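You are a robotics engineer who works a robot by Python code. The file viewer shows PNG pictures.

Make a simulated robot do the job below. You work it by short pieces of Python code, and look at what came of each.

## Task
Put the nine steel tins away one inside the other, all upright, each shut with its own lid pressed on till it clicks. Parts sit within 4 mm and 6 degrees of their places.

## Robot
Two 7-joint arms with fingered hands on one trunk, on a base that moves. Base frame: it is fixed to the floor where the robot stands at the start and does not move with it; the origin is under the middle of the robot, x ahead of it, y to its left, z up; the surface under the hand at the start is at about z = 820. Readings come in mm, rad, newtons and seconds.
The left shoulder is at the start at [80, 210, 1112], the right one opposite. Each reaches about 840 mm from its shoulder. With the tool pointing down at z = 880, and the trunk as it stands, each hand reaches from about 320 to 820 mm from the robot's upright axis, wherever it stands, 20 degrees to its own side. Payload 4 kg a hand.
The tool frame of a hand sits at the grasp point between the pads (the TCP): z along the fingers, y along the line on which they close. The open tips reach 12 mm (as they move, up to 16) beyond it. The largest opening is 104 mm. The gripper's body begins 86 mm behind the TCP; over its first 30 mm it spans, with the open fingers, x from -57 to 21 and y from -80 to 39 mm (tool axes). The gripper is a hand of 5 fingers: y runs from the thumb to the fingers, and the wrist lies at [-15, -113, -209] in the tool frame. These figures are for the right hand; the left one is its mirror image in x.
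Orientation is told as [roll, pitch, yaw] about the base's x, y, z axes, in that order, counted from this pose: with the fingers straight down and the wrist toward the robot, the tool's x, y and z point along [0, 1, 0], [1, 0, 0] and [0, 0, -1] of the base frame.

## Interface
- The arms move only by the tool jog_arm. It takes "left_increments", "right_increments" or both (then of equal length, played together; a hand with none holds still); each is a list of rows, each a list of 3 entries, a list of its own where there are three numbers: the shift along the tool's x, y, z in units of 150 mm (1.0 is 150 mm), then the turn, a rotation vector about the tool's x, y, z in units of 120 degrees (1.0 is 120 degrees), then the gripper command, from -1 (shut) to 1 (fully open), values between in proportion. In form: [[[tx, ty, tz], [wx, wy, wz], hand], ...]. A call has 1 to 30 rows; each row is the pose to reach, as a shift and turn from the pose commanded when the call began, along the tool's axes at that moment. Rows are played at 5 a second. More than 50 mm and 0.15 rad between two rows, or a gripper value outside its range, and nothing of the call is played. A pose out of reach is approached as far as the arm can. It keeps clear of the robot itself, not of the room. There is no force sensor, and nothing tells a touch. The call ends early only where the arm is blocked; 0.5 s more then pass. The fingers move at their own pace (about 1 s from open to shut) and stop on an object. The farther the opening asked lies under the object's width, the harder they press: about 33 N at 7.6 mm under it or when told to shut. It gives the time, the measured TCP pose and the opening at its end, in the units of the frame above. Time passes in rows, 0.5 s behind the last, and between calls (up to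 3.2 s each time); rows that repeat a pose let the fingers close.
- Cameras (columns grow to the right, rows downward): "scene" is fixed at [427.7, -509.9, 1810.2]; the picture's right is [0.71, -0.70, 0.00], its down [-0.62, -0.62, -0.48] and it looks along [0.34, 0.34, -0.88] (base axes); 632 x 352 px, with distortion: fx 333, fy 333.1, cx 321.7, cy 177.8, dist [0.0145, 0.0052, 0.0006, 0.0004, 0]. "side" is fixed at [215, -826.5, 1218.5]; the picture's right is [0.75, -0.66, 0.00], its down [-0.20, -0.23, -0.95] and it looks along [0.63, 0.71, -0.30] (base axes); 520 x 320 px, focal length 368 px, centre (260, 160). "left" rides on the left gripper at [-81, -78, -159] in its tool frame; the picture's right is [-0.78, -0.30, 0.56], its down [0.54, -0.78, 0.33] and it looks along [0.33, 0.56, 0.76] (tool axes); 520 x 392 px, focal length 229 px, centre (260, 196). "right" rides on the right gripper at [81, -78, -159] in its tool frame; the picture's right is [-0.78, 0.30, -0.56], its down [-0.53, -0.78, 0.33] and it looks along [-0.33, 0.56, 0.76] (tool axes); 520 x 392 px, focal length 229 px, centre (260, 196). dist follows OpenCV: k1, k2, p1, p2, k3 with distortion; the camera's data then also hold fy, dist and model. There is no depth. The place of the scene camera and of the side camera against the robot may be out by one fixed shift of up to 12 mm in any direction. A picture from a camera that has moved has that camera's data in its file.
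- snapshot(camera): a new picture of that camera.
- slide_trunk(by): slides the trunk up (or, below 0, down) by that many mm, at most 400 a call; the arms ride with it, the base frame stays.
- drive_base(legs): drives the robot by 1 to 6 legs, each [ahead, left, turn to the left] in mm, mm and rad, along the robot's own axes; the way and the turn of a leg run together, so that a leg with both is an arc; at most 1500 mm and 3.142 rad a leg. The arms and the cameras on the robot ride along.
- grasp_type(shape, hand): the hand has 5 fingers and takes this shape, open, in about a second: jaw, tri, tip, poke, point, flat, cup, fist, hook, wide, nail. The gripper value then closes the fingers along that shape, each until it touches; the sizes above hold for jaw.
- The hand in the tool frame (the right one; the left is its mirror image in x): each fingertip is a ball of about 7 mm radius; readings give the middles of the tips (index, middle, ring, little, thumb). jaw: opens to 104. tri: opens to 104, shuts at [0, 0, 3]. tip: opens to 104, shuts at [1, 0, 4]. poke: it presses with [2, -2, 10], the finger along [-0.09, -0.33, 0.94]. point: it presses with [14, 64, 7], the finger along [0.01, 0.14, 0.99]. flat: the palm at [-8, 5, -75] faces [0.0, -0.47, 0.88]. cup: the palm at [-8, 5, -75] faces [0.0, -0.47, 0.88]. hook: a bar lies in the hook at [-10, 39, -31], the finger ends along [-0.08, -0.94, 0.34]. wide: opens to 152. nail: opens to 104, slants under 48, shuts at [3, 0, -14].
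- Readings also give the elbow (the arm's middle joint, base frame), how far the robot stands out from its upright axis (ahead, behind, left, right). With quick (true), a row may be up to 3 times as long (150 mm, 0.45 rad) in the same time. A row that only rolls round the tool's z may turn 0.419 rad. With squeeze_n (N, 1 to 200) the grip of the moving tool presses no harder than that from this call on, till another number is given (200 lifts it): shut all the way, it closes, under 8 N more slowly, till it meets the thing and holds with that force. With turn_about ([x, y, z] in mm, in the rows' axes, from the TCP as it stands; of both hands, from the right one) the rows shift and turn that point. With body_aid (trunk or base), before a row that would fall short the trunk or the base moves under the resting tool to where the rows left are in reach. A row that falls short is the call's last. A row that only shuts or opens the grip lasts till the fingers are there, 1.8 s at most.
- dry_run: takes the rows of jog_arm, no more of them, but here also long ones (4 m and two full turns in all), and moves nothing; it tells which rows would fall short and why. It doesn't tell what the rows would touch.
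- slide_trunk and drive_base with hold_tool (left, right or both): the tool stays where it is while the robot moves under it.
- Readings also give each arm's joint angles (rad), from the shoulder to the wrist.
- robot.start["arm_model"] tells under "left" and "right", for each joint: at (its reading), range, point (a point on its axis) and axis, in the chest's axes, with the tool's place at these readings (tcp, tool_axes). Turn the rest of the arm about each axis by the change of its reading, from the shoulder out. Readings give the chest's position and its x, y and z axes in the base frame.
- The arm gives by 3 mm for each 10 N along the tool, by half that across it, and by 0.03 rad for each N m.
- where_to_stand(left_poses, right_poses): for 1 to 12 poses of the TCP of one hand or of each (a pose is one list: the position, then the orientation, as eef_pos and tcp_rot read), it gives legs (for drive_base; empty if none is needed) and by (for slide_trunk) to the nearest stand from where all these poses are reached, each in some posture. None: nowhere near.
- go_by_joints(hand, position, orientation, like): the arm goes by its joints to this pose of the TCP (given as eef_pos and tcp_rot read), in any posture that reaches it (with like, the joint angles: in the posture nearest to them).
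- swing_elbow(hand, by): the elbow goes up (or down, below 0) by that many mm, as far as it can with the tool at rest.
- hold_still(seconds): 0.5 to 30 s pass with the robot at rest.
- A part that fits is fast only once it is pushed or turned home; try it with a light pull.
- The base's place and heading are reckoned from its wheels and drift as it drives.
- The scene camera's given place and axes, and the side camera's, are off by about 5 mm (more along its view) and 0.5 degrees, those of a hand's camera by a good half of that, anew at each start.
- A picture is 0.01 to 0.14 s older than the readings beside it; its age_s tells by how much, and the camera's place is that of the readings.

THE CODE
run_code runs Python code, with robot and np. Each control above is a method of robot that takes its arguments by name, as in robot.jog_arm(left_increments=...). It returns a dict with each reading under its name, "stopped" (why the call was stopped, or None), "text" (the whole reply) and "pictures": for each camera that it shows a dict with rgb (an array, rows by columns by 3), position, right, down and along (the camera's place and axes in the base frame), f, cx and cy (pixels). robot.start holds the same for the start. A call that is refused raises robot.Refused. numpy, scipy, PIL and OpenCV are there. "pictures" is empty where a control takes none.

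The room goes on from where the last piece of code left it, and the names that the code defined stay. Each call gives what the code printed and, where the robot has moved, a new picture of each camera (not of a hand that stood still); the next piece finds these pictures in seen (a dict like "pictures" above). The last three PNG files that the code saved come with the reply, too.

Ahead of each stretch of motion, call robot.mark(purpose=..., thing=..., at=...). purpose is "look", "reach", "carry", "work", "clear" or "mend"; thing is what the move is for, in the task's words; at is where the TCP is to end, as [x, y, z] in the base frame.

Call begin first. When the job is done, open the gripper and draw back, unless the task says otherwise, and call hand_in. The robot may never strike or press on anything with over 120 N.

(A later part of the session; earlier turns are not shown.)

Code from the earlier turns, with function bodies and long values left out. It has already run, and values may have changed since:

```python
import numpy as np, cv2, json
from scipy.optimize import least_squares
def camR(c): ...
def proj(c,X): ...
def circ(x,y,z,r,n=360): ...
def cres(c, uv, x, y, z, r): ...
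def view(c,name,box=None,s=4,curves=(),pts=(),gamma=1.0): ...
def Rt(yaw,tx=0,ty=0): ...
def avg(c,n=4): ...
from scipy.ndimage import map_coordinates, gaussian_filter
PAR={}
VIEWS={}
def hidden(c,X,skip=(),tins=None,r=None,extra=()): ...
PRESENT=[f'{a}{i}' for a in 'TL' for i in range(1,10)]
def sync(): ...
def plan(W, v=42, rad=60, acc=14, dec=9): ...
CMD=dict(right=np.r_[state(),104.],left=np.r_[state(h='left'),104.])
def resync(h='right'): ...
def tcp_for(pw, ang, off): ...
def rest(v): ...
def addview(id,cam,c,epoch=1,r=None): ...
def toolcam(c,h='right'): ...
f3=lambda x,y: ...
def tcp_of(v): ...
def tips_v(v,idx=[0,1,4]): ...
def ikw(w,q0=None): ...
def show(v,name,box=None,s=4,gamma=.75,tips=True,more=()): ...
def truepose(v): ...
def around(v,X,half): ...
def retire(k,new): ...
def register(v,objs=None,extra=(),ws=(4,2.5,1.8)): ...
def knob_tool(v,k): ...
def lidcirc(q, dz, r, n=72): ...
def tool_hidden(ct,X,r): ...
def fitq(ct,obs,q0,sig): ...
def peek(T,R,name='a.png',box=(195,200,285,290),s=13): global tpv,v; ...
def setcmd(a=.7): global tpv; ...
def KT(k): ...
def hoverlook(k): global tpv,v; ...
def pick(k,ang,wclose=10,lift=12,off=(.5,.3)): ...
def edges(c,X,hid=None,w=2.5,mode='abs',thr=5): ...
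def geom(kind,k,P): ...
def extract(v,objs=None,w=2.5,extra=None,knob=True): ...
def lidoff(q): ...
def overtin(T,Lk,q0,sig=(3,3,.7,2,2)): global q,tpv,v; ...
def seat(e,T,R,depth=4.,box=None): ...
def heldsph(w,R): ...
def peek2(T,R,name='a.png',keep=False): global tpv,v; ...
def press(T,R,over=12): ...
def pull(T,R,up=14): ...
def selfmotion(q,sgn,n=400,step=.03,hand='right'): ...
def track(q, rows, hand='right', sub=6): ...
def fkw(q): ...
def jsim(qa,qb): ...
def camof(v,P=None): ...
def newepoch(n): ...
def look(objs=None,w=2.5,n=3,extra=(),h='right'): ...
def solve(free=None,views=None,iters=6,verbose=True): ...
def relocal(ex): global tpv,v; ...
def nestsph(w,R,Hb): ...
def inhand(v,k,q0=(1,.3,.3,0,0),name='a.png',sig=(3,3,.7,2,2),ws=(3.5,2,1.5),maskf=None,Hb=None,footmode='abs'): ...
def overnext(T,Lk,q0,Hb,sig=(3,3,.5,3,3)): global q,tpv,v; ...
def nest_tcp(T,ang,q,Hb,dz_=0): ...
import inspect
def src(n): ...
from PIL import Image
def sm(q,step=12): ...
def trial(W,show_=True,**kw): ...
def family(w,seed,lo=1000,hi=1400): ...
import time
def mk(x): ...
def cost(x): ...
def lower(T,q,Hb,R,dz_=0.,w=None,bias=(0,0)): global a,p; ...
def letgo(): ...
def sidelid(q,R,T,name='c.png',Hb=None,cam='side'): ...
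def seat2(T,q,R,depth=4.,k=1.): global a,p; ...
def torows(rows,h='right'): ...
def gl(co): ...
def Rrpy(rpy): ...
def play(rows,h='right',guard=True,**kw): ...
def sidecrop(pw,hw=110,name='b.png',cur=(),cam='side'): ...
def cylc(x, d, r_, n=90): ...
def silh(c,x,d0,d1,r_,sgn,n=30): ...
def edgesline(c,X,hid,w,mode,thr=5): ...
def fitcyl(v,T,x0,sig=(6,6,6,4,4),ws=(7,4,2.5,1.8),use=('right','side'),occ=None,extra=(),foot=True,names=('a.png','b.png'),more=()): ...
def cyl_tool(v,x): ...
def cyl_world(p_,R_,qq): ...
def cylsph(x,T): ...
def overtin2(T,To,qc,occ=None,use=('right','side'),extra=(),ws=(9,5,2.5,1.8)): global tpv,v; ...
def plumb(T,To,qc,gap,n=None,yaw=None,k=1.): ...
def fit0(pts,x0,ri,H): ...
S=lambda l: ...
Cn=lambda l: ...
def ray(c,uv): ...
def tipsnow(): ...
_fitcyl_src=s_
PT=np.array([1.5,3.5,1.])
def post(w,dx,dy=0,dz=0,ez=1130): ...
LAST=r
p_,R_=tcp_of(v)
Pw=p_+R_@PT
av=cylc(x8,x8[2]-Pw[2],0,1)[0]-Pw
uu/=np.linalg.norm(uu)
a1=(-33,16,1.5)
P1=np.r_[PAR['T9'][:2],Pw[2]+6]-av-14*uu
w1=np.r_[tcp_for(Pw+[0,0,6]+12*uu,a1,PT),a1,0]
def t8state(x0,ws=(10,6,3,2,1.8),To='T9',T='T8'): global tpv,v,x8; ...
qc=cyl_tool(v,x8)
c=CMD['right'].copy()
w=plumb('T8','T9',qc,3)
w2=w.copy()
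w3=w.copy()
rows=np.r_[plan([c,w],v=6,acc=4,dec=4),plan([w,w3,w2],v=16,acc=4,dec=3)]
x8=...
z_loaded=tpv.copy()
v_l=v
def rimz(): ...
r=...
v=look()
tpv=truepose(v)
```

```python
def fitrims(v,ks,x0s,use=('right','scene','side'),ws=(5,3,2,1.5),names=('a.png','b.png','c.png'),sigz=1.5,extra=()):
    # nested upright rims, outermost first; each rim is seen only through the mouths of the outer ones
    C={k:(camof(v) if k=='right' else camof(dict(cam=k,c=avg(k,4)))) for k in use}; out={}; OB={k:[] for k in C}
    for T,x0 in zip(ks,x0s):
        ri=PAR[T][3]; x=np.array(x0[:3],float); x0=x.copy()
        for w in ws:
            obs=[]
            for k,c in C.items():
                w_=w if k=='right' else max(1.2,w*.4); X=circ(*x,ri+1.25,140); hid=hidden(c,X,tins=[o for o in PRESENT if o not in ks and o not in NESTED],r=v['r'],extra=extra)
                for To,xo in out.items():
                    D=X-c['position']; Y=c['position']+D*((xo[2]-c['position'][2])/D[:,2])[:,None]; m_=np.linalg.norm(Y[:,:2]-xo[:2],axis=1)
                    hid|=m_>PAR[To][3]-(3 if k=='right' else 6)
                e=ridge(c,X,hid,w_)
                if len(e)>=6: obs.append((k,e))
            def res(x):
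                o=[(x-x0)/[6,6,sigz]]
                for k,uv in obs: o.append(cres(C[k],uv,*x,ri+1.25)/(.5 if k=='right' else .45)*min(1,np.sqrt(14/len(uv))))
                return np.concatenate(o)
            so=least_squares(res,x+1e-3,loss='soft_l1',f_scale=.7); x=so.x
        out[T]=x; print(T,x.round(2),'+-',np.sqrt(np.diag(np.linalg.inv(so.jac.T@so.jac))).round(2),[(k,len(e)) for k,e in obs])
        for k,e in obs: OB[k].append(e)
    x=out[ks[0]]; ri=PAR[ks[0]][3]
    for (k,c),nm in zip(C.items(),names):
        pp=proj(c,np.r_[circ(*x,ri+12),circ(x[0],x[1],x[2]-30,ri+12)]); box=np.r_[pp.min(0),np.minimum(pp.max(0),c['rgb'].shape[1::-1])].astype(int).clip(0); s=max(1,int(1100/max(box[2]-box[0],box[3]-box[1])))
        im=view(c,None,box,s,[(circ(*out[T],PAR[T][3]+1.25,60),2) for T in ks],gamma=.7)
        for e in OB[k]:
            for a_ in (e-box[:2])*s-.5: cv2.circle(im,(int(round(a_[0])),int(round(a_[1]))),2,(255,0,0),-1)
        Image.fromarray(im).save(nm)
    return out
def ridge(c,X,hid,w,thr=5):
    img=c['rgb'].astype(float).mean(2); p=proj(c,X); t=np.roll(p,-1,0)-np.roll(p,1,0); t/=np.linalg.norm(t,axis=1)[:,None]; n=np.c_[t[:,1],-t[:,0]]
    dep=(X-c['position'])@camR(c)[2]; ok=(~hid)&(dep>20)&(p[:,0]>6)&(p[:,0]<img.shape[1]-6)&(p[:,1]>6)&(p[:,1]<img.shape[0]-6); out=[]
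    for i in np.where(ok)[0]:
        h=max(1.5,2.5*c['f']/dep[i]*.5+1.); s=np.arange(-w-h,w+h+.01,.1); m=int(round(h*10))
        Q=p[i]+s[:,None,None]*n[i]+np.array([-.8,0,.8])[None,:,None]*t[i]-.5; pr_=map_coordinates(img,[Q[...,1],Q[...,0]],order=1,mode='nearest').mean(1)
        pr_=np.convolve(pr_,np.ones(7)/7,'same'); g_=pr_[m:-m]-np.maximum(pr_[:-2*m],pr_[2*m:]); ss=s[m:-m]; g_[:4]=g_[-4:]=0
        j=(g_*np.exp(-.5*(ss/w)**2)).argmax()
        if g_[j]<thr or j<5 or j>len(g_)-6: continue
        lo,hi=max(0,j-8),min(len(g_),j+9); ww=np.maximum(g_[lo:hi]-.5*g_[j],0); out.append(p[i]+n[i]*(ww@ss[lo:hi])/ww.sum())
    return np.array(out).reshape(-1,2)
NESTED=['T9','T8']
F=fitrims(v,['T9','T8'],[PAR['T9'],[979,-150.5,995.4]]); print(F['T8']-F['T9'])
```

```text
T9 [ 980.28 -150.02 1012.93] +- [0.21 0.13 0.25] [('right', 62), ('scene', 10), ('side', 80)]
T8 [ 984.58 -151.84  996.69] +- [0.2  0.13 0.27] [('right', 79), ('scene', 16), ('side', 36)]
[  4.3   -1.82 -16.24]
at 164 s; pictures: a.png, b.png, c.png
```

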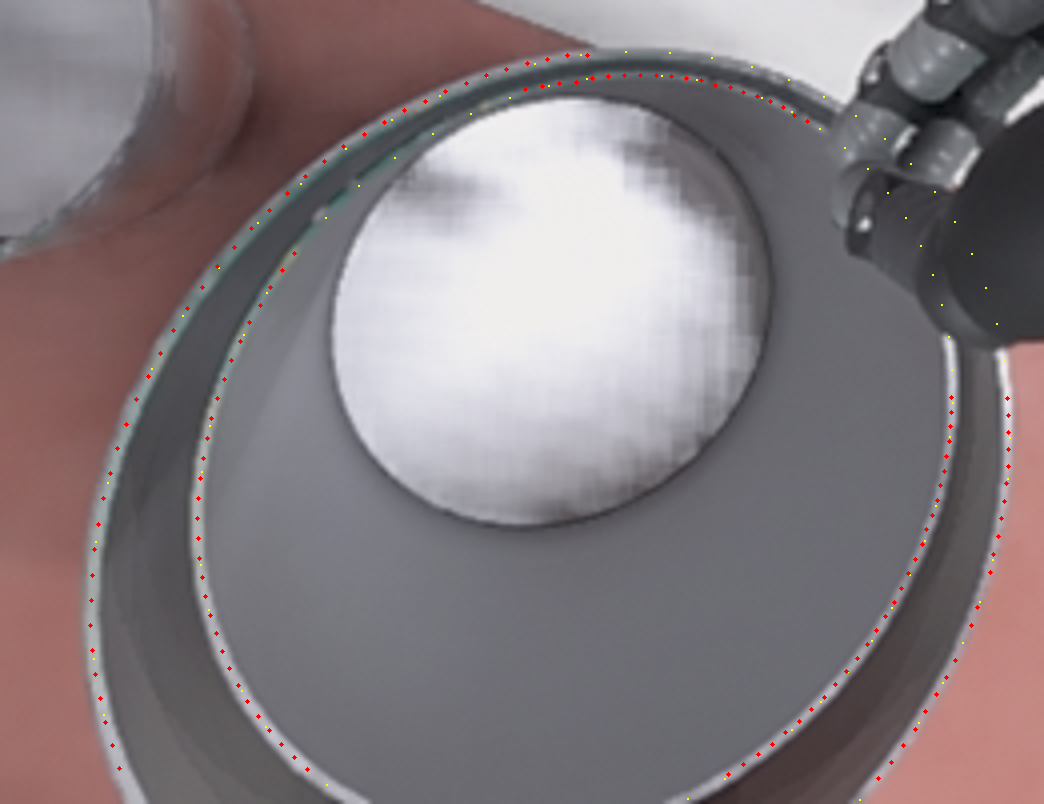

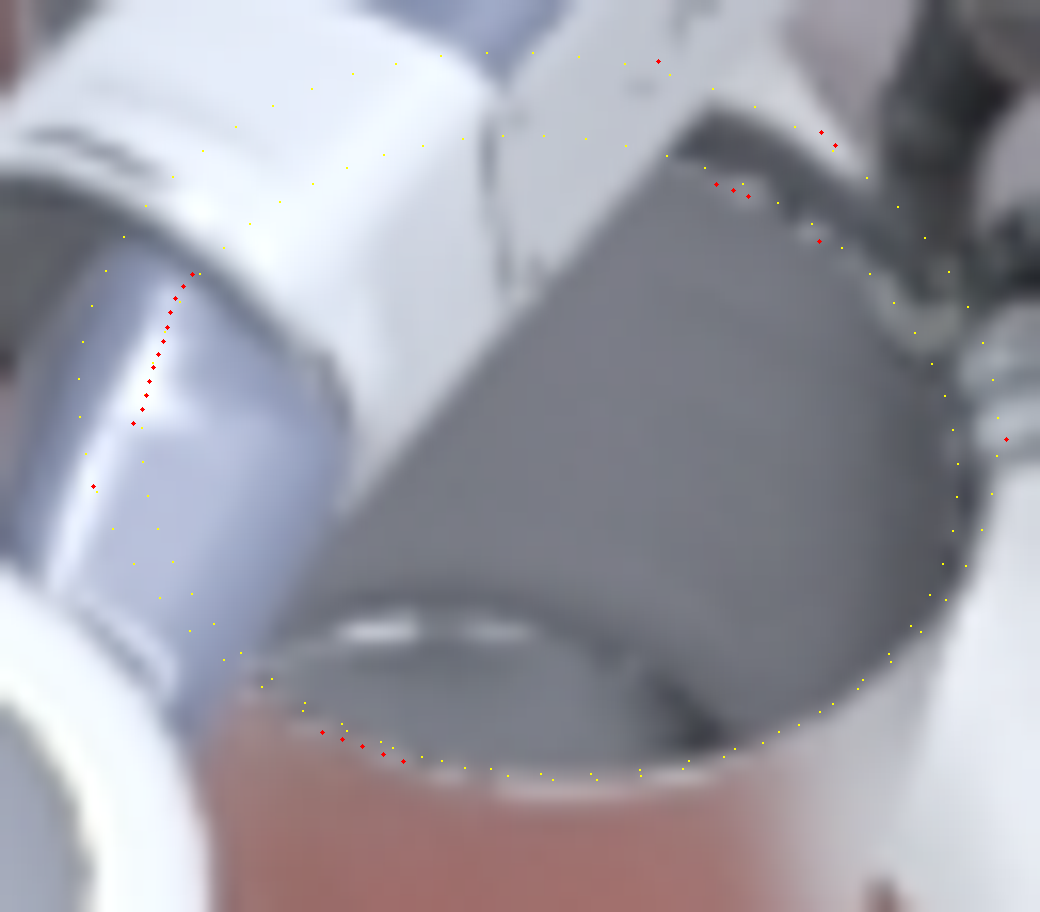

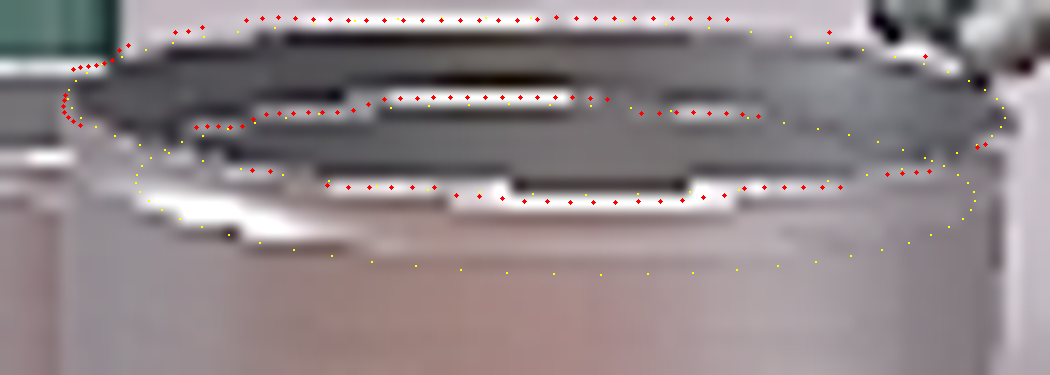

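```python
retire('T8','T8old'); PAR['T9'][:2]=F['T9'][:2]; PAR['T8'][:3]=[*F['T8'][:2],PAR['T9'][2]-16.3]; sync()
HT={f'T{i}':855.5+19.62*(i-1)-828.9 for i in range(1,10)}
_fitcyl_src=_fitcyl_src.replace("H=PAR[T][2]-PAR['g'][0]","H=HT[T]"); exec(_fitcyl_src)
for n_ in ('cylsph','overtin2','plumb'): exec(inspect.getsource(globals()[n_]).replace("PAR[T][2]-PAR['g'][0]","HT[T]"))
def inpose(T,yaw,off,depth): return np.r_[PAR[T][:2]-(Rt(yaw)@[*off,0])[:2],PAR[T][2]-depth]
setcmd(1.); c=CMD['right'].copy(); ang=(-20,9,10); p=inpose('T8',-20,(-13,8),52)
W=[np.r_[c[:6],70],[c[0]-14,c[1]+10,1045,-30,15,4,70],[*p[:2],1035,*ang,70],[*p[:2],1000,*ang,70],[*p,*ang,70]]
rows=plan(W,v=26,rad=15,acc=10,dec=7); rows[:2,6]=0
rows=np.r_[rows,[[*p[:2],p[2]+d_,*ang,w_] for d_,w_ in ((-.6,100),(0,120),(.6,140),(1.2,140),(1.8,140),(4,140),(8,140),(11,140),(12,140))]]
q_now=np.array(LAST['right_joint angles']); print(np.c_[track(q_now,rows),rows[:,6]].round(2)[::2])
robot.mark(purpose='mend',thing='centre open tin 8 in tin 9 (counted from the smallest)',at=p.round().tolist())
r=play(rows,squeeze_n=200); print(r['right_fingertips']); time.sleep(1)
def heldstate(T,x0,outer=('T9',),ws=(6,3,2,1.8),use=('right',)):
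    global v,tpv
    v=look(); register(v,[k for k in PRESENT if k not in NESTED and k!=T],extra=cylsph(x0,T)); tpv=truepose(v); print('true',tpv.round(1),(tpv-CMD['right'][:6]).round(1),{k[0]+k[1]:len(o[0]) for k,o in v['obs'].items()})
    x=fitcyl(v,T,x0,sig=(8,8,6,3,3),ws=ws,occ=[],use=use,names=('a.png','b.png'),more=[circ(*geom('rim',k,PAR),70) for k in outer]); print('in tool',cyl_tool(v,x).round(1)); return x
x=heldstate('T8',np.r_[PAR['T8'][:2],PAR['T8'][2]+11,0,0]); sidecrop([980,-150,1020],110)
```

```text
[[1033.16 -195.41 1034.57  -32.41    0.65    1.36   -1.24    0.83    0.99   -1.37    0.71 1231.22    0.  ]
 [1013.71 -177.1  1042.91  -27.97    0.76    1.31   -1.24    1.08    0.97   -1.36    0.76 1217.74   70.  ]
 [ 987.58 -144.47 1035.94  -21.5     0.88    1.22   -1.27    1.33    0.94   -1.31    0.78 1191.94   70.  ]
 [ 981.51 -136.89  992.58  -20.      0.91    1.12   -1.32    1.35    0.87   -1.21    0.78 1166.72   70.  ]
 [ 981.51 -136.89  956.56  -20.      0.91    1.06   -1.36    1.3     0.83   -1.14    0.77 1151.49   70.  ]
 [ 981.51 -136.89  943.91  -20.      0.91    1.04   -1.37    1.28    0.81   -1.11    0.76 1146.46   70.  ]
 [ 981.51 -136.89  943.91  -20.      0.91    1.04   -1.37    1.28    0.81   -1.11    0.76 1146.46  120.  ]
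 [ 981.51 -136.89  945.11  -20.      0.91    1.04   -1.37    1.28    0.82   -1.11    0.76 1146.93  140.  ]
 [ 981.51 -136.89  947.91  -20.      0.91    1.05   -1.37    1.29    0.82   -1.12    0.76 1148.03  140.  ]
 [ 981.51 -136.89  954.91  -20.      0.91    1.06   -1.36    1.3     0.83   -1.13    0.77 1150.82  140.  ]]
t 173.7 cmd [ 981.5 -136.9  955.9  -20.     9.    10.   140. ] 
  meas-cmd [ 0.49 -2.91 -4.01 -0.11 -0.13  0.23] w 118.8 elbow [607.7, -269.5, 1147.9] chest z 1306.8
  q [0.911, 1.045, -1.37, 1.29, 0.819, -1.114, 0.764]
[[6.0, 76.8, -10.4], [-11.3, 76.3, -7.4], [-27.0, 77.5, -12.0], [-44.7, 72.5, -32.4], [-9.8, -53.7, -0.5]]
true [ 982.2 -137.9  952.2  -19.9    8.9   10.1] [ 0.7 -1.  -3.7  0.1 -0.1  0.1] {'rimT5': 80, 'rimoT5': 36, 'rimT6': 9}
T8 rim [ 984.44 -148.82 1006.34    0.4     0.72] +- [0.29 0.18 0.53 0.22 0.25] foot [ 985.6 -146.7  842.4] [('ri', 27), ('ri', 26)]
in tool [  0.2  -2.7 -55.2  -9.   -9.2]
at 178 s; pictures: scene, right, side, a.png, b.png
```

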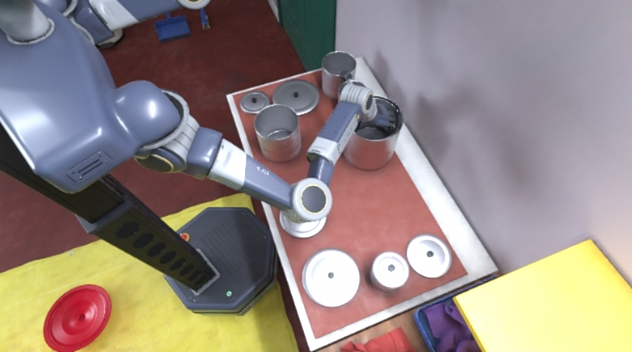

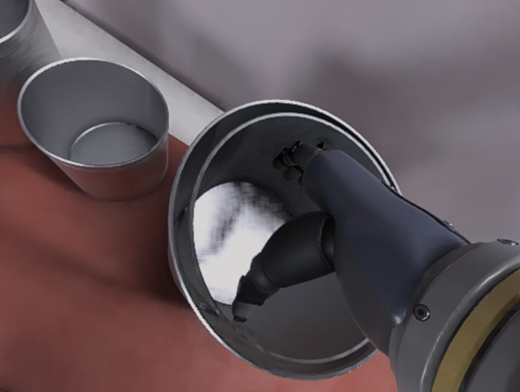

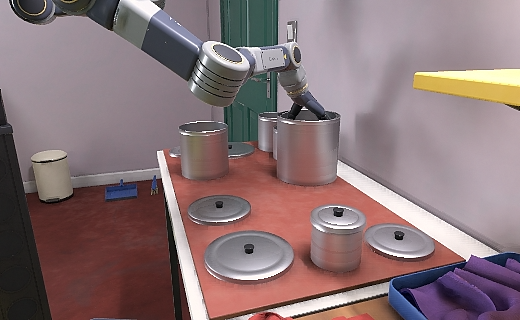

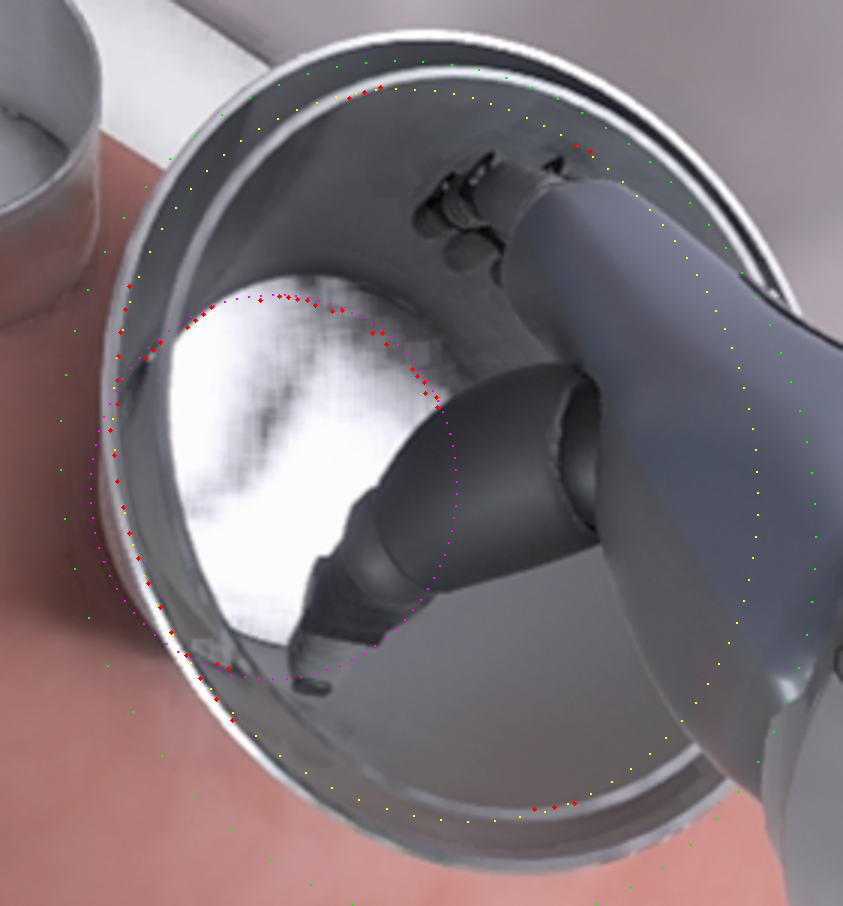

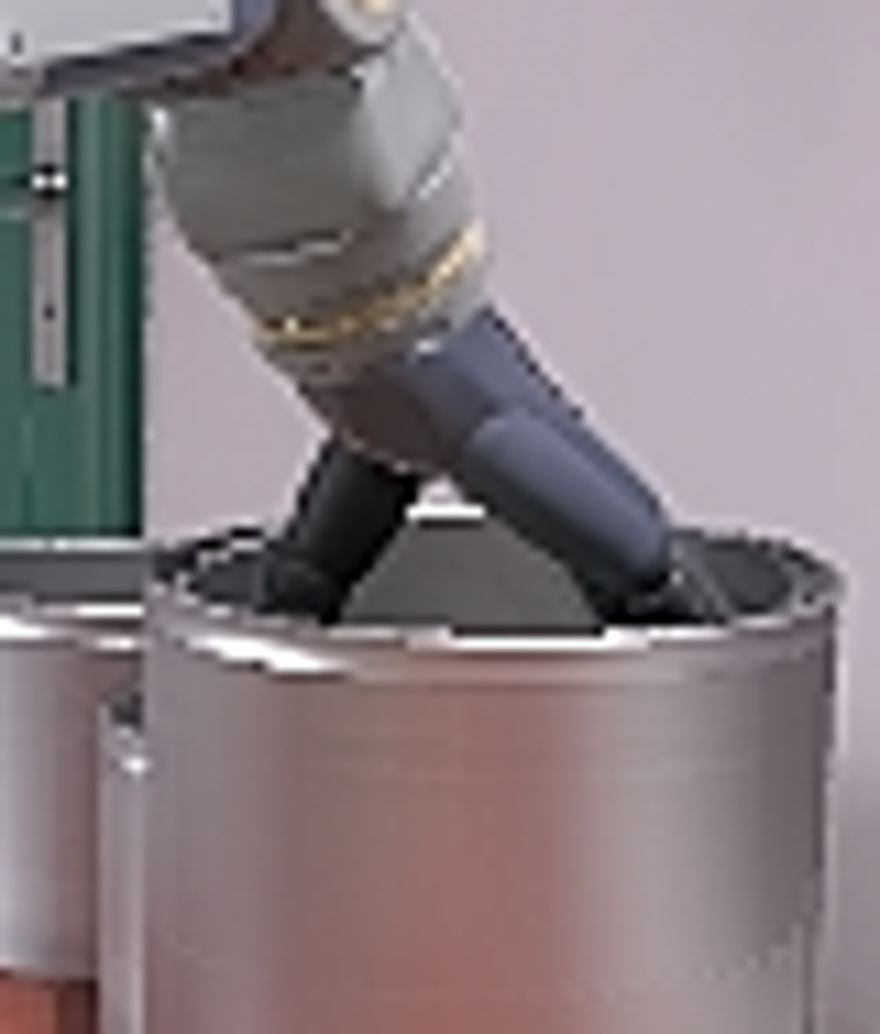

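```python
x9=fitcyl(v,'T9',[987,-159,1012.2,0,0],sig=(8,8,1,.5,.5),ws=(8,4,2,1.8),occ=[],use=('side','scene'),names=('c.png','b.png'))
x=fitcyl(v,'T8',[988,-160,1004,0,0],sig=(8,8,6,3,3),ws=(8,5,3,1.8),occ=[],use=('right',),names=('a.png',),more=[cylc(x9,0,85.1)]); print(cyl_tool(v,x).round(1)); print(tipsnow())
```

```text
T9 rim [ 988.59 -158.02 1012.92    0.     -0.32] +- [0.65 0.59 0.49 0.24 0.25] foot [ 988.6 -159.1  829.4] [('si', 84), ('si', 40), ('si', 30), ('si', 28), ('sc', 67), ('sc', 39)]
T8 rim [ 986.77 -158.92 1013.28    0.27    0.37] +- [0.2  0.17 0.25 0.14 0.13] foot [ 987.5 -157.9  849.3] [('ri', 53), ('ri', 18), ('ri', 29), ('ri', 13), ('ri', 30)]
[ -7.1   1.7 -64.3  -9.   -9.6]
[[  6.9  76.9 -11. ]
 [-10.4  76.1  -7.8]
 [-25.9  78.3 -13. ]
 [-42.9  72.2 -32.7]
 [ -7.4 -54.   -0.1]]
at 184 s; pictures: scene, side, c.png, b.png, a.png
```

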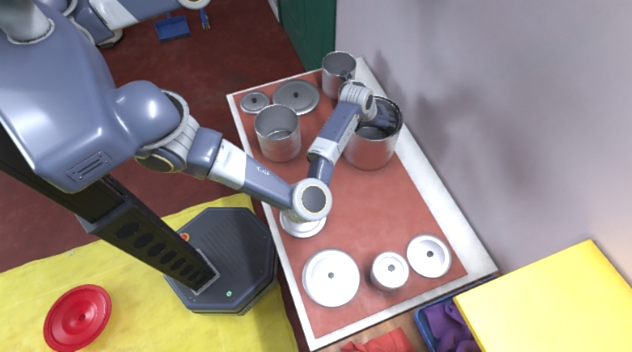

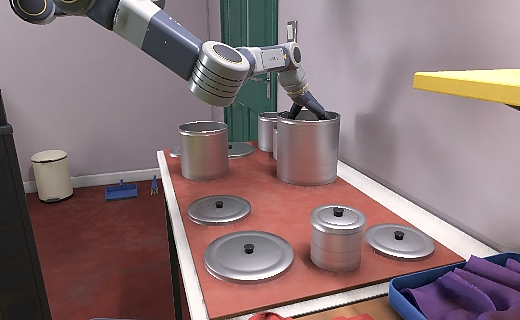

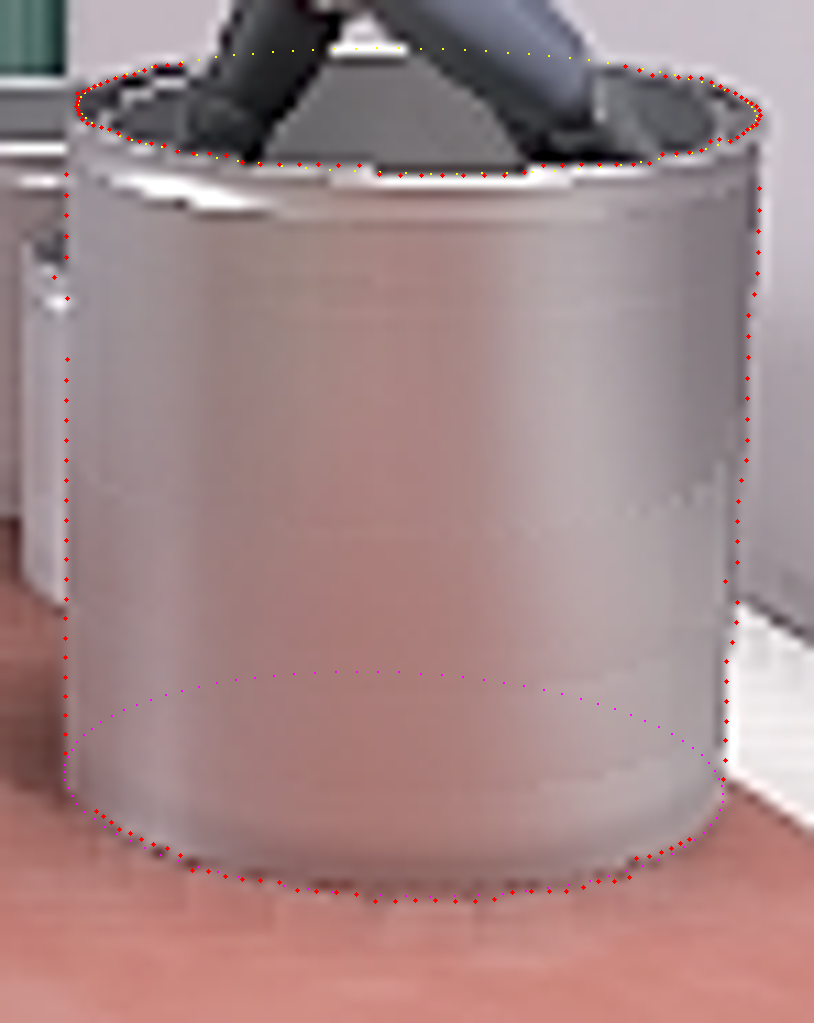

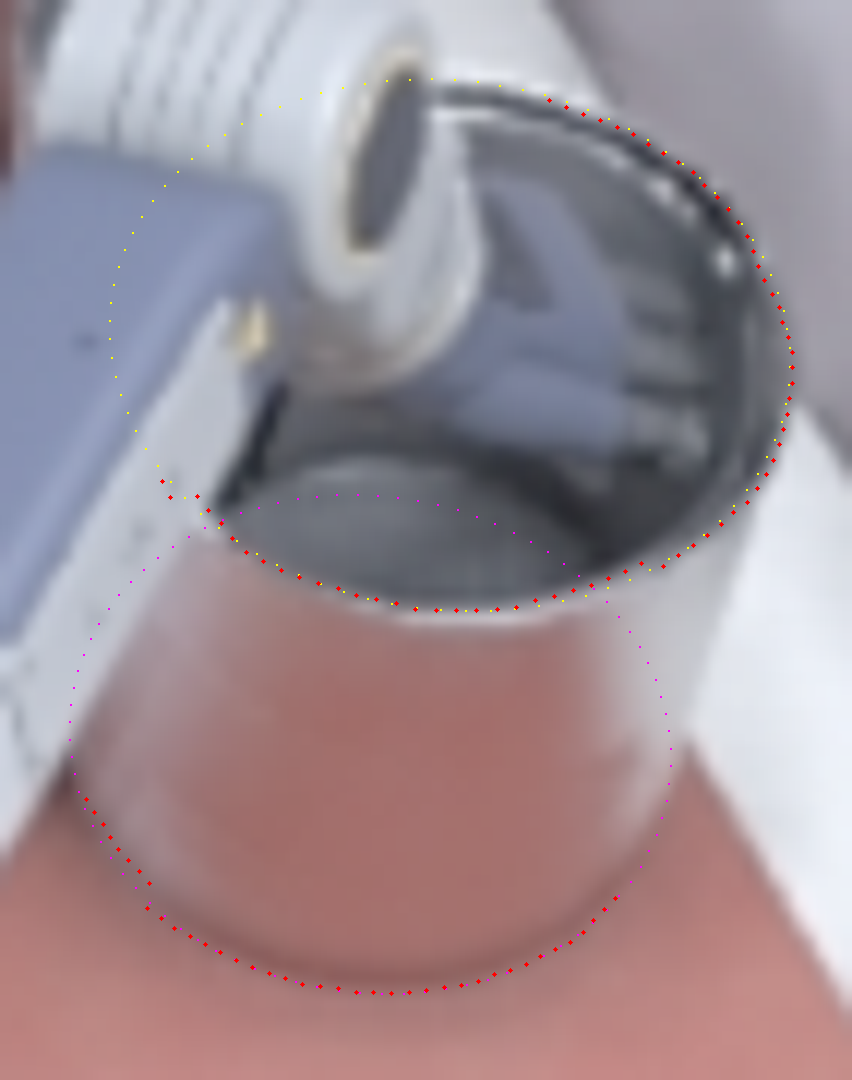

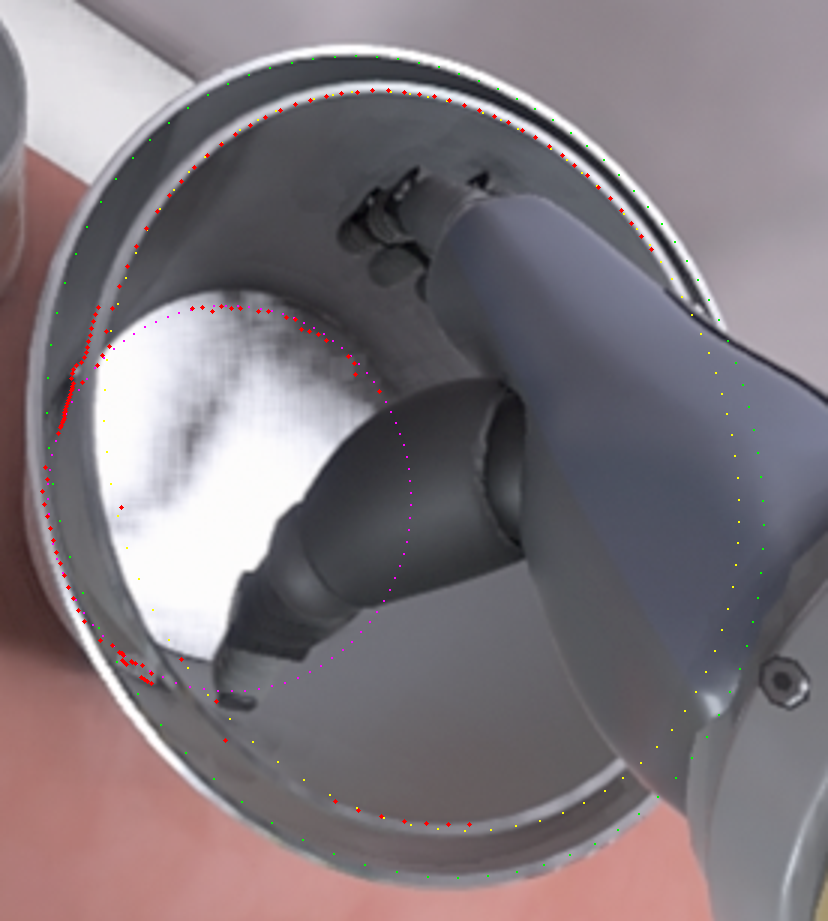

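```python
_fitcyl_src=_fitcyl_src.replace("foot=True,names","foot=True,outside=True,names").replace("if np.linalg.norm(o_-ax*(o_@ax))<ri+12: continue","if not outside or np.linalg.norm(o_-ax*(o_@ax))<ri+12: continue").replace("edges(c,X,~vis|hd(X),w_,'down'),1.,1))","edges(c,X,~vis|hd(X),w_,'down'),1.,2))").replace("obs.append((k,lambda x:cylc(x,H-2.5,ri,720)","obs.append((k,lambda x:cylc(x,H-3.2,ri-1.8,720)").replace("X=cylc(x,H-2.5,ri,110)","X=cylc(x,H-3.2,ri-1.8,110)"); exec(_fitcyl_src)
PAR['T9'][:2]=x9[:2]; sync()
v=look(); register(v,['T5','T6']); tpv=truepose(v); print(tpv.round(1))
F=fitrims(v,['T9'],[PAR['T9']],use=('right','side'),names=('b.png',),sigz=.5); PAR['T9'][:2]=F['T9'][:2]
x=fitcyl(v,'T8',[987,-158.5,1011,0,0],sig=(8,8,6,3,3),ws=(5,3,1.8),occ=[],use=('right',),outside=False,names=('a.png',),more=[circ(*F['T9'],85.1)]); qc=cyl_tool(v,x); print(qc.round(1),'rim',(x[:3]-F['T9']).round(1),'foot',(cylc(x,164,0,1)[0]-F['T9']).round(1))
```

```text
[ 981.9 -138.2  952.3  -19.8    8.8   10.1]
T9 [ 988.54 -157.31 1013.16] +- [0.18 0.12 0.21] [('right', 78), ('side', 61)]
T8 rim [ 985.26 -158.86 1010.34    3.09   -0.81] +- [0.2  0.2  0.28 0.25 0.36] foot [ 994.1 -161.2  846.7] [('ri', 70), ('ri', 17)]
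[ -7.7   0.9 -61.3 -12.   -9.7] rim [-3.3 -1.5 -2.8] foot [   5.6   -3.8 -166.6]
at 188 s; pictures: b.png, a.png
```

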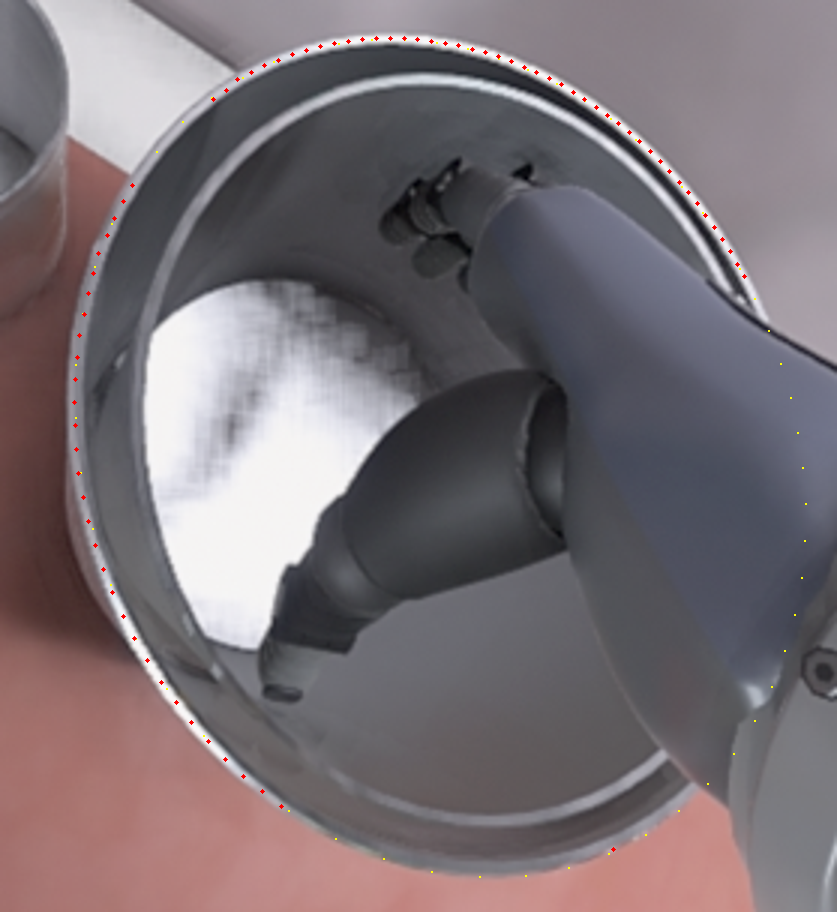

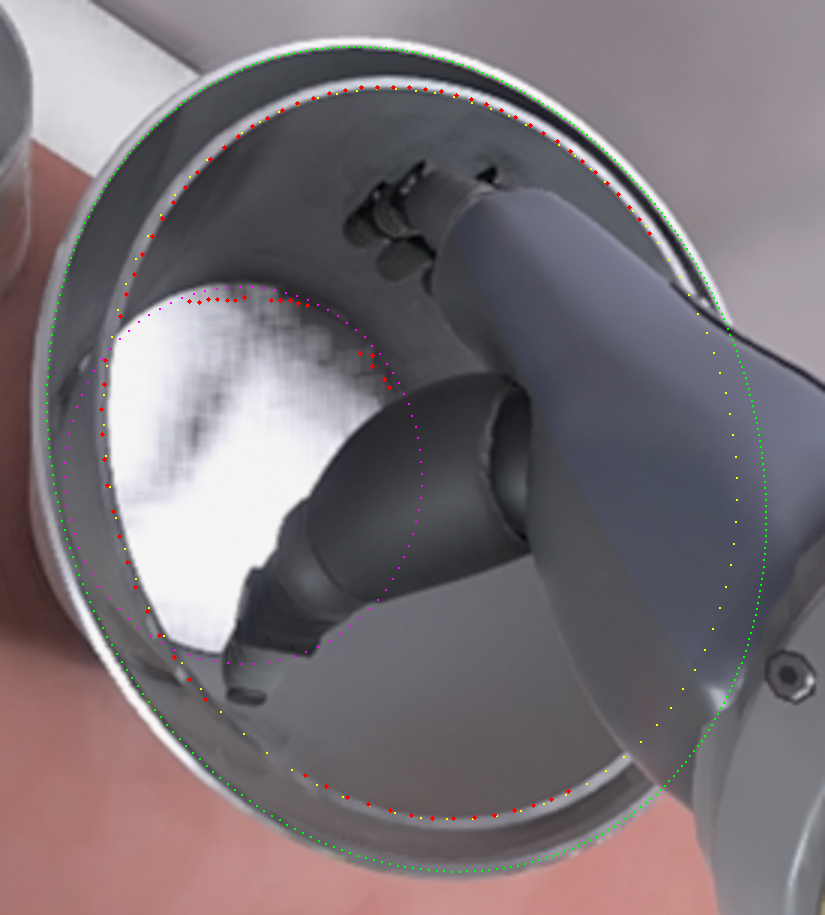

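```python
def plumb2(T,To,qc,zrim,extra=(0,0),f=.7):
    H=HT[T]; c=CMD['right']; qq=qc+np.r_[0,0,0,extra]
    at=(tpv[3],-qq[3],-qq[4]); a_=(c[3],c[4]+at[1]-tpv[4],c[5]+at[2]-tpv[5]); Rr=Rt(*at)
    grip=lidcirc(qc,50,0,1)[0]
    return np.r_[PAR[To][:2]-(Rr@grip)[:2],zrim-50-(Rr@grip)[2],a_,c[6]]
def nestlook(T,To,x0,ws=(5,3,1.8)):
    global v,tpv,F
    v=look(); register(v,[k for k in PRESENT if k not in NESTED and k!=T and k[0]=='T']); tpv=truepose(v); print('true-cmd',(tpv-CMD['right'][:6]).round(1))
    F=fitrims(v,NESTED[:NESTED.index(To)+1],[PAR[k] for k in NESTED[:NESTED.index(To)+1]],use=('right','side'),names=('b.png',),sigz=.5)
    x=fitcyl(v,T,x0,sig=(8,8,6,3,3),ws=ws,occ=[],use=('right',),outside=False,names=('a.png',),more=[circ(*F[To],PAR[To][3],60)]); qc=cyl_tool(v,x)
    print('in tool',qc.round(1),'rim',(x[:3]-F[To]).round(1),'foot',(cylc(x,HT[T],0,1)[0]-F[To]).round(1)); return x,qc
setcmd(1.); w=plumb2('T8','T9',qc,1003,extra=(-1.2,0)); print((w-CMD['right']).round(1))
r=play(plan([CMD['right'],w],v=8,acc=4,dec=4)); print(r['right_fingertips']); x,qc=nestlook('T8','T9',np.r_[PAR['T9'][:2],1003,0,0])
```

```text
[-0.1  2.3 -6.5  0.   4.3 -0.4  0. ]
t 191.2 cmd [ 981.8 -135.9  945.7  -20.    13.3    9.6  140. ] 
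  meas-cmd [-0.28 -1.59 -2.22 -0.01 -0.21  0.35] w 119.5 elbow [618.1, -266.8, 1153.6] chest z 1306.8
  q [0.866, 1.063, -1.349, 1.216, 0.887, -1.154, 0.717]
[[6.0, 76.8, -10.4], [-11.1, 77.6, -8.1], [-27.0, 77.5, -12.0], [-44.7, 72.5, -32.4], [-9.6, -53.1, 0.1]]
true-cmd [-0.3  0.7 -0.6  0.  -0.3  0.3]
T9 [ 988.3  -157.26 1012.54] +- [0.17 0.12 0.18] [('right', 81), ('side', 63)]
T8 rim [ 988.17 -157.88 1001.83    1.24    1.51] +- [0.18 0.18 0.25 0.17 0.24] foot [ 991.7 -153.5  838. ] [('ri', 62), ('ri', 40)]
in tool [ -8.8   0.6 -60.8 -13.7  -7.9] rim [ -0.1  -0.6 -10.7] foot [   3.4    3.7 -174.5]
at 193 s; pictures: scene, right, side, b.png, a.png
```

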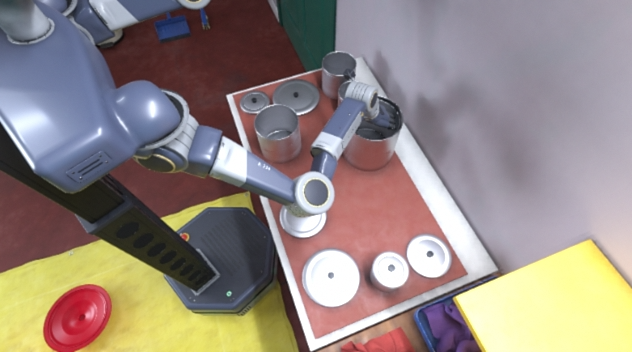

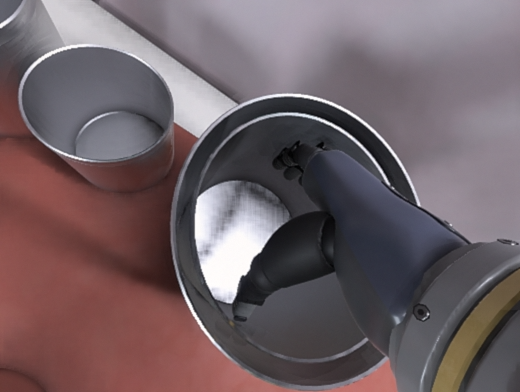

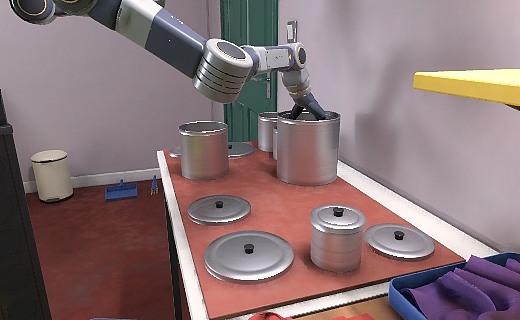

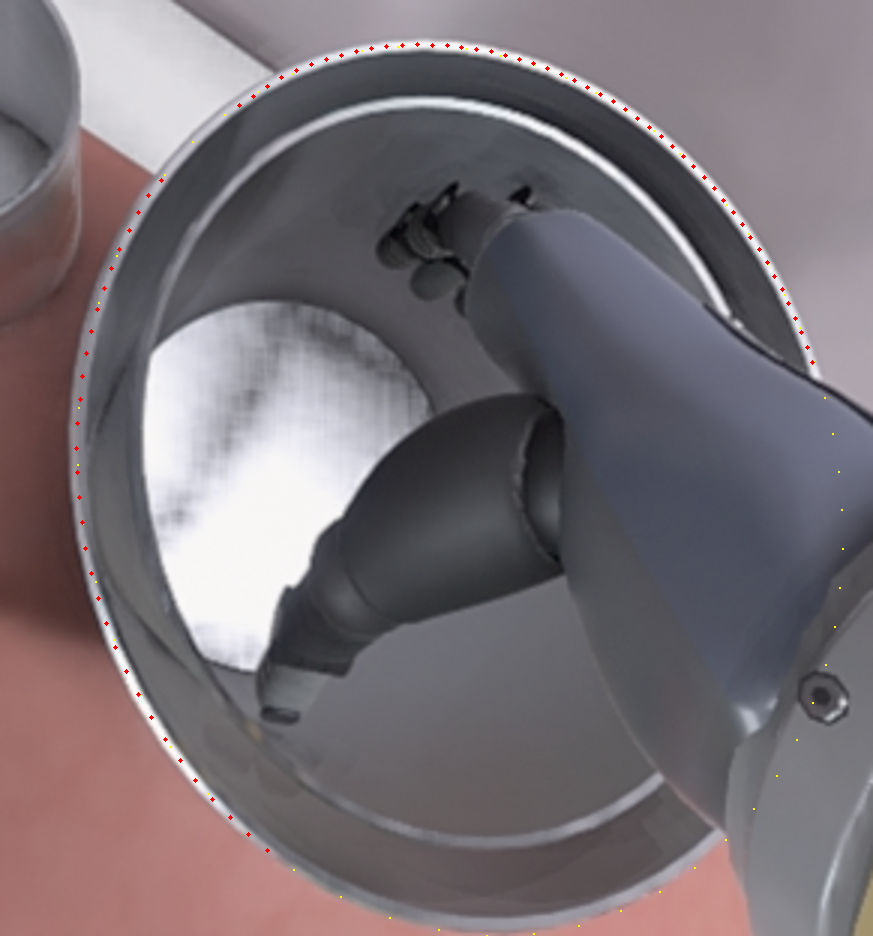

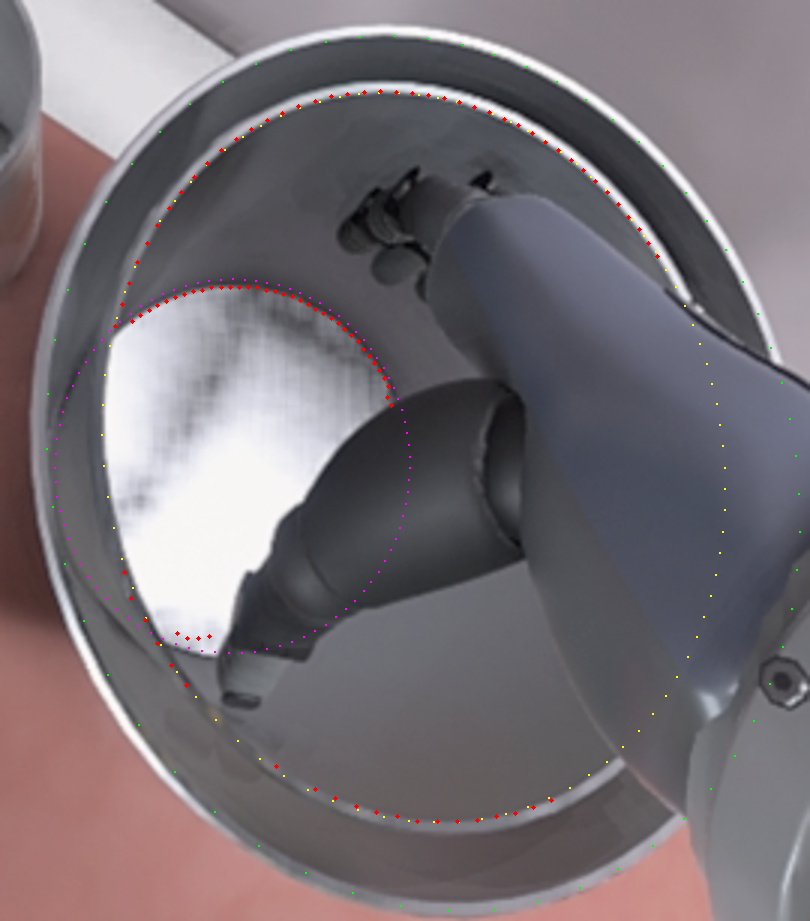

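```python
ids=list(VIEWS); vc=VIEWS[ids[ids.index(v_l['id'])+1]]; c_=camof(vc); xf=np.array([984.6,-151.8,76.])
for w_ in (4,2,1.5):
    X=circ(xf[0],xf[1],835.3,xf[2],120); e=edges(c_,X,None,w_,'down'); so=least_squares(lambda z:cres(c_,e,z[0],z[1],835.3,z[2]),xf,loss='soft_l1',f_scale=.4); xf=so.x
print(xf.round(2),len(e),np.median(np.abs(so.fun)))
RF=xf[2]-76.6
_fitcyl_src=_fitcyl_src.replace("ri-1.8","ri+RF"); exec(_fitcyl_src)
x,qc=nestlook('T8','T9',np.r_[988.2,-157.9,1001.8,.8,1.6],ws=(4,2.5,1.8))
```

```text
[ 984.49 -152.     77.01] 118 0.13979495824797056
true-cmd [-0.3  0.2 -0.3 -0.  -0.3  0. ]
T9 [ 988.34 -157.21 1012.81] +- [0.18 0.12 0.19] [('right', 81), ('side', 62)]
T8 rim [ 988.7  -156.85 1002.48    0.24    1.52] +- [0.18 0.21 0.23 0.17 0.24] foot [ 989.4 -152.5  838.6] [('ri', 65), ('ri', 36)]
in tool [ -7.4   0.5 -60.8 -12.7  -8. ] rim [  0.4   0.4 -10.3] foot [   1.     4.7 -174.2]
at 197 s; pictures: b.png, a.png
```

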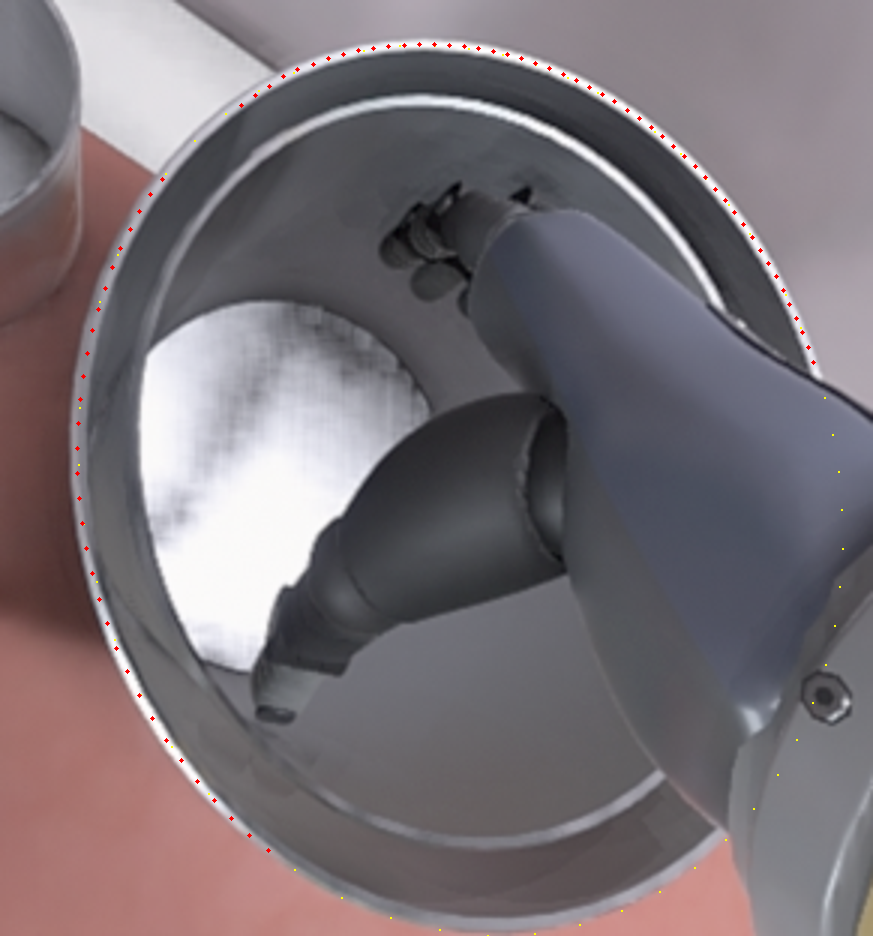

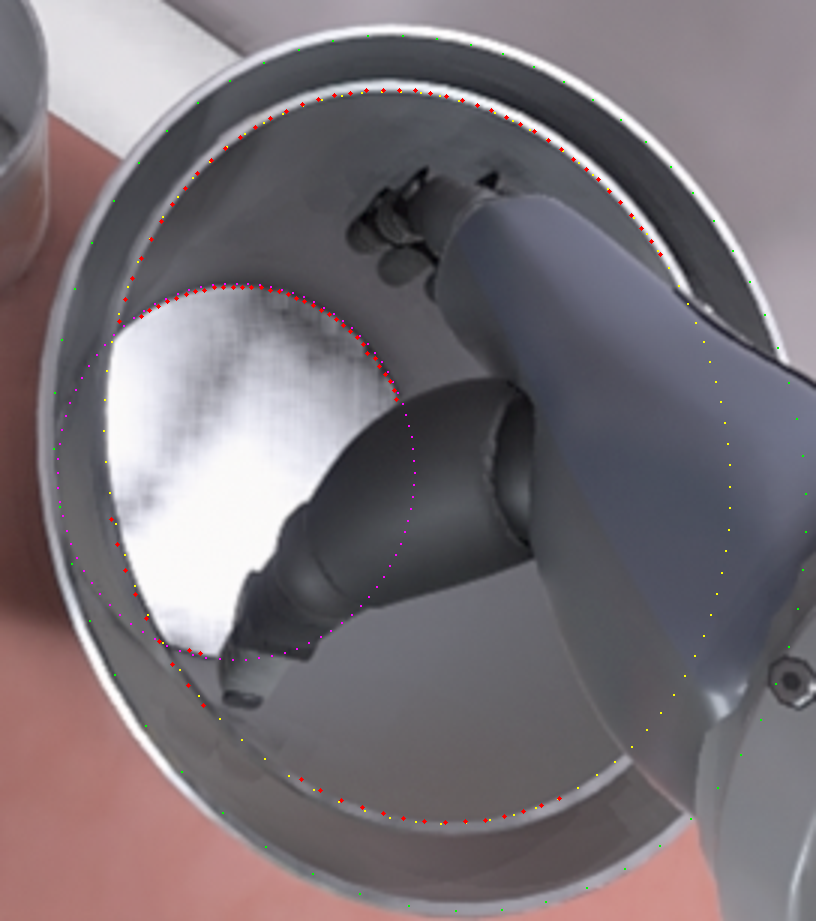

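```python
setcmd(1.); c=CMD['right'].copy(); w=plumb2('T8','T9',qc,1002,extra=(.8,.4)); w[:3]+=Rt(-20)@[0,4.5,0]; print((w-c).round(1))
rows=np.array([np.r_[c[:6]+(w[:6]-c[:6])*s_,o_] for s_,o_ in ((.1,136),(.25,132),(.5,128),(.75,128),(.95,128),(1,128))])
r=play(rows); print(r['right_fingertips']); time.sleep(2); x,qc=nestlook('T8','T9',np.r_[PAR['T9'][:2],1000,0,0]); print(tipsnow())
```

```text
[ 3.9 -3.7 -1.3  0.  -1.1 -2.   0. ]
t 200.4 cmd [ 985.3 -139.5  944.1  -20.    12.2    7.6  128. ] 
  meas-cmd [-0.14 -0.94  1.38  0.05 -0.36  0.62] w 125.2 elbow [622.4, -263.3, 1157.6] chest z 1306.8
  q [0.852, 1.07, -1.356, 1.206, 0.859, -1.147, 0.723]
[[5.2, 64.7, -2.4], [-10.9, 65.1, -2.6], [-26.9, 71.2, -6.9], [-41.7, 65.0, -25.0], [-0.9, -59.1, -1.5]]
true-cmd [ 0.2  0.6  0.5  0.3 -0.3  0.5]
T9 [ 984.33 -152.99 1012.32] +- [0.24 0.11 0.23] [('right', 59), ('side', 64)]
T8 rim [ 990.44 -152.78  999.12   -1.59    0.76] +- [0.17 0.23 0.21 0.18 0.26] foot [ 985.9 -150.6  835.3] [('ri', 48), ('ri', 41)]
in tool [ -3.6  -2.2 -56.3 -10.1  -7.9] rim [  6.1   0.2 -13.2] foot [   1.5    2.4 -177.1]
[[  6.4  66.4  -1.2]
 [-10.6  67.5  -0.8]
 [-27.4  71.9  -6.3]
 [-41.6  65.8 -24.7]
 [ -0.2 -58.6  -0.6]]
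at 200 s; pictures: scene, right, side, b.png, a.png
```

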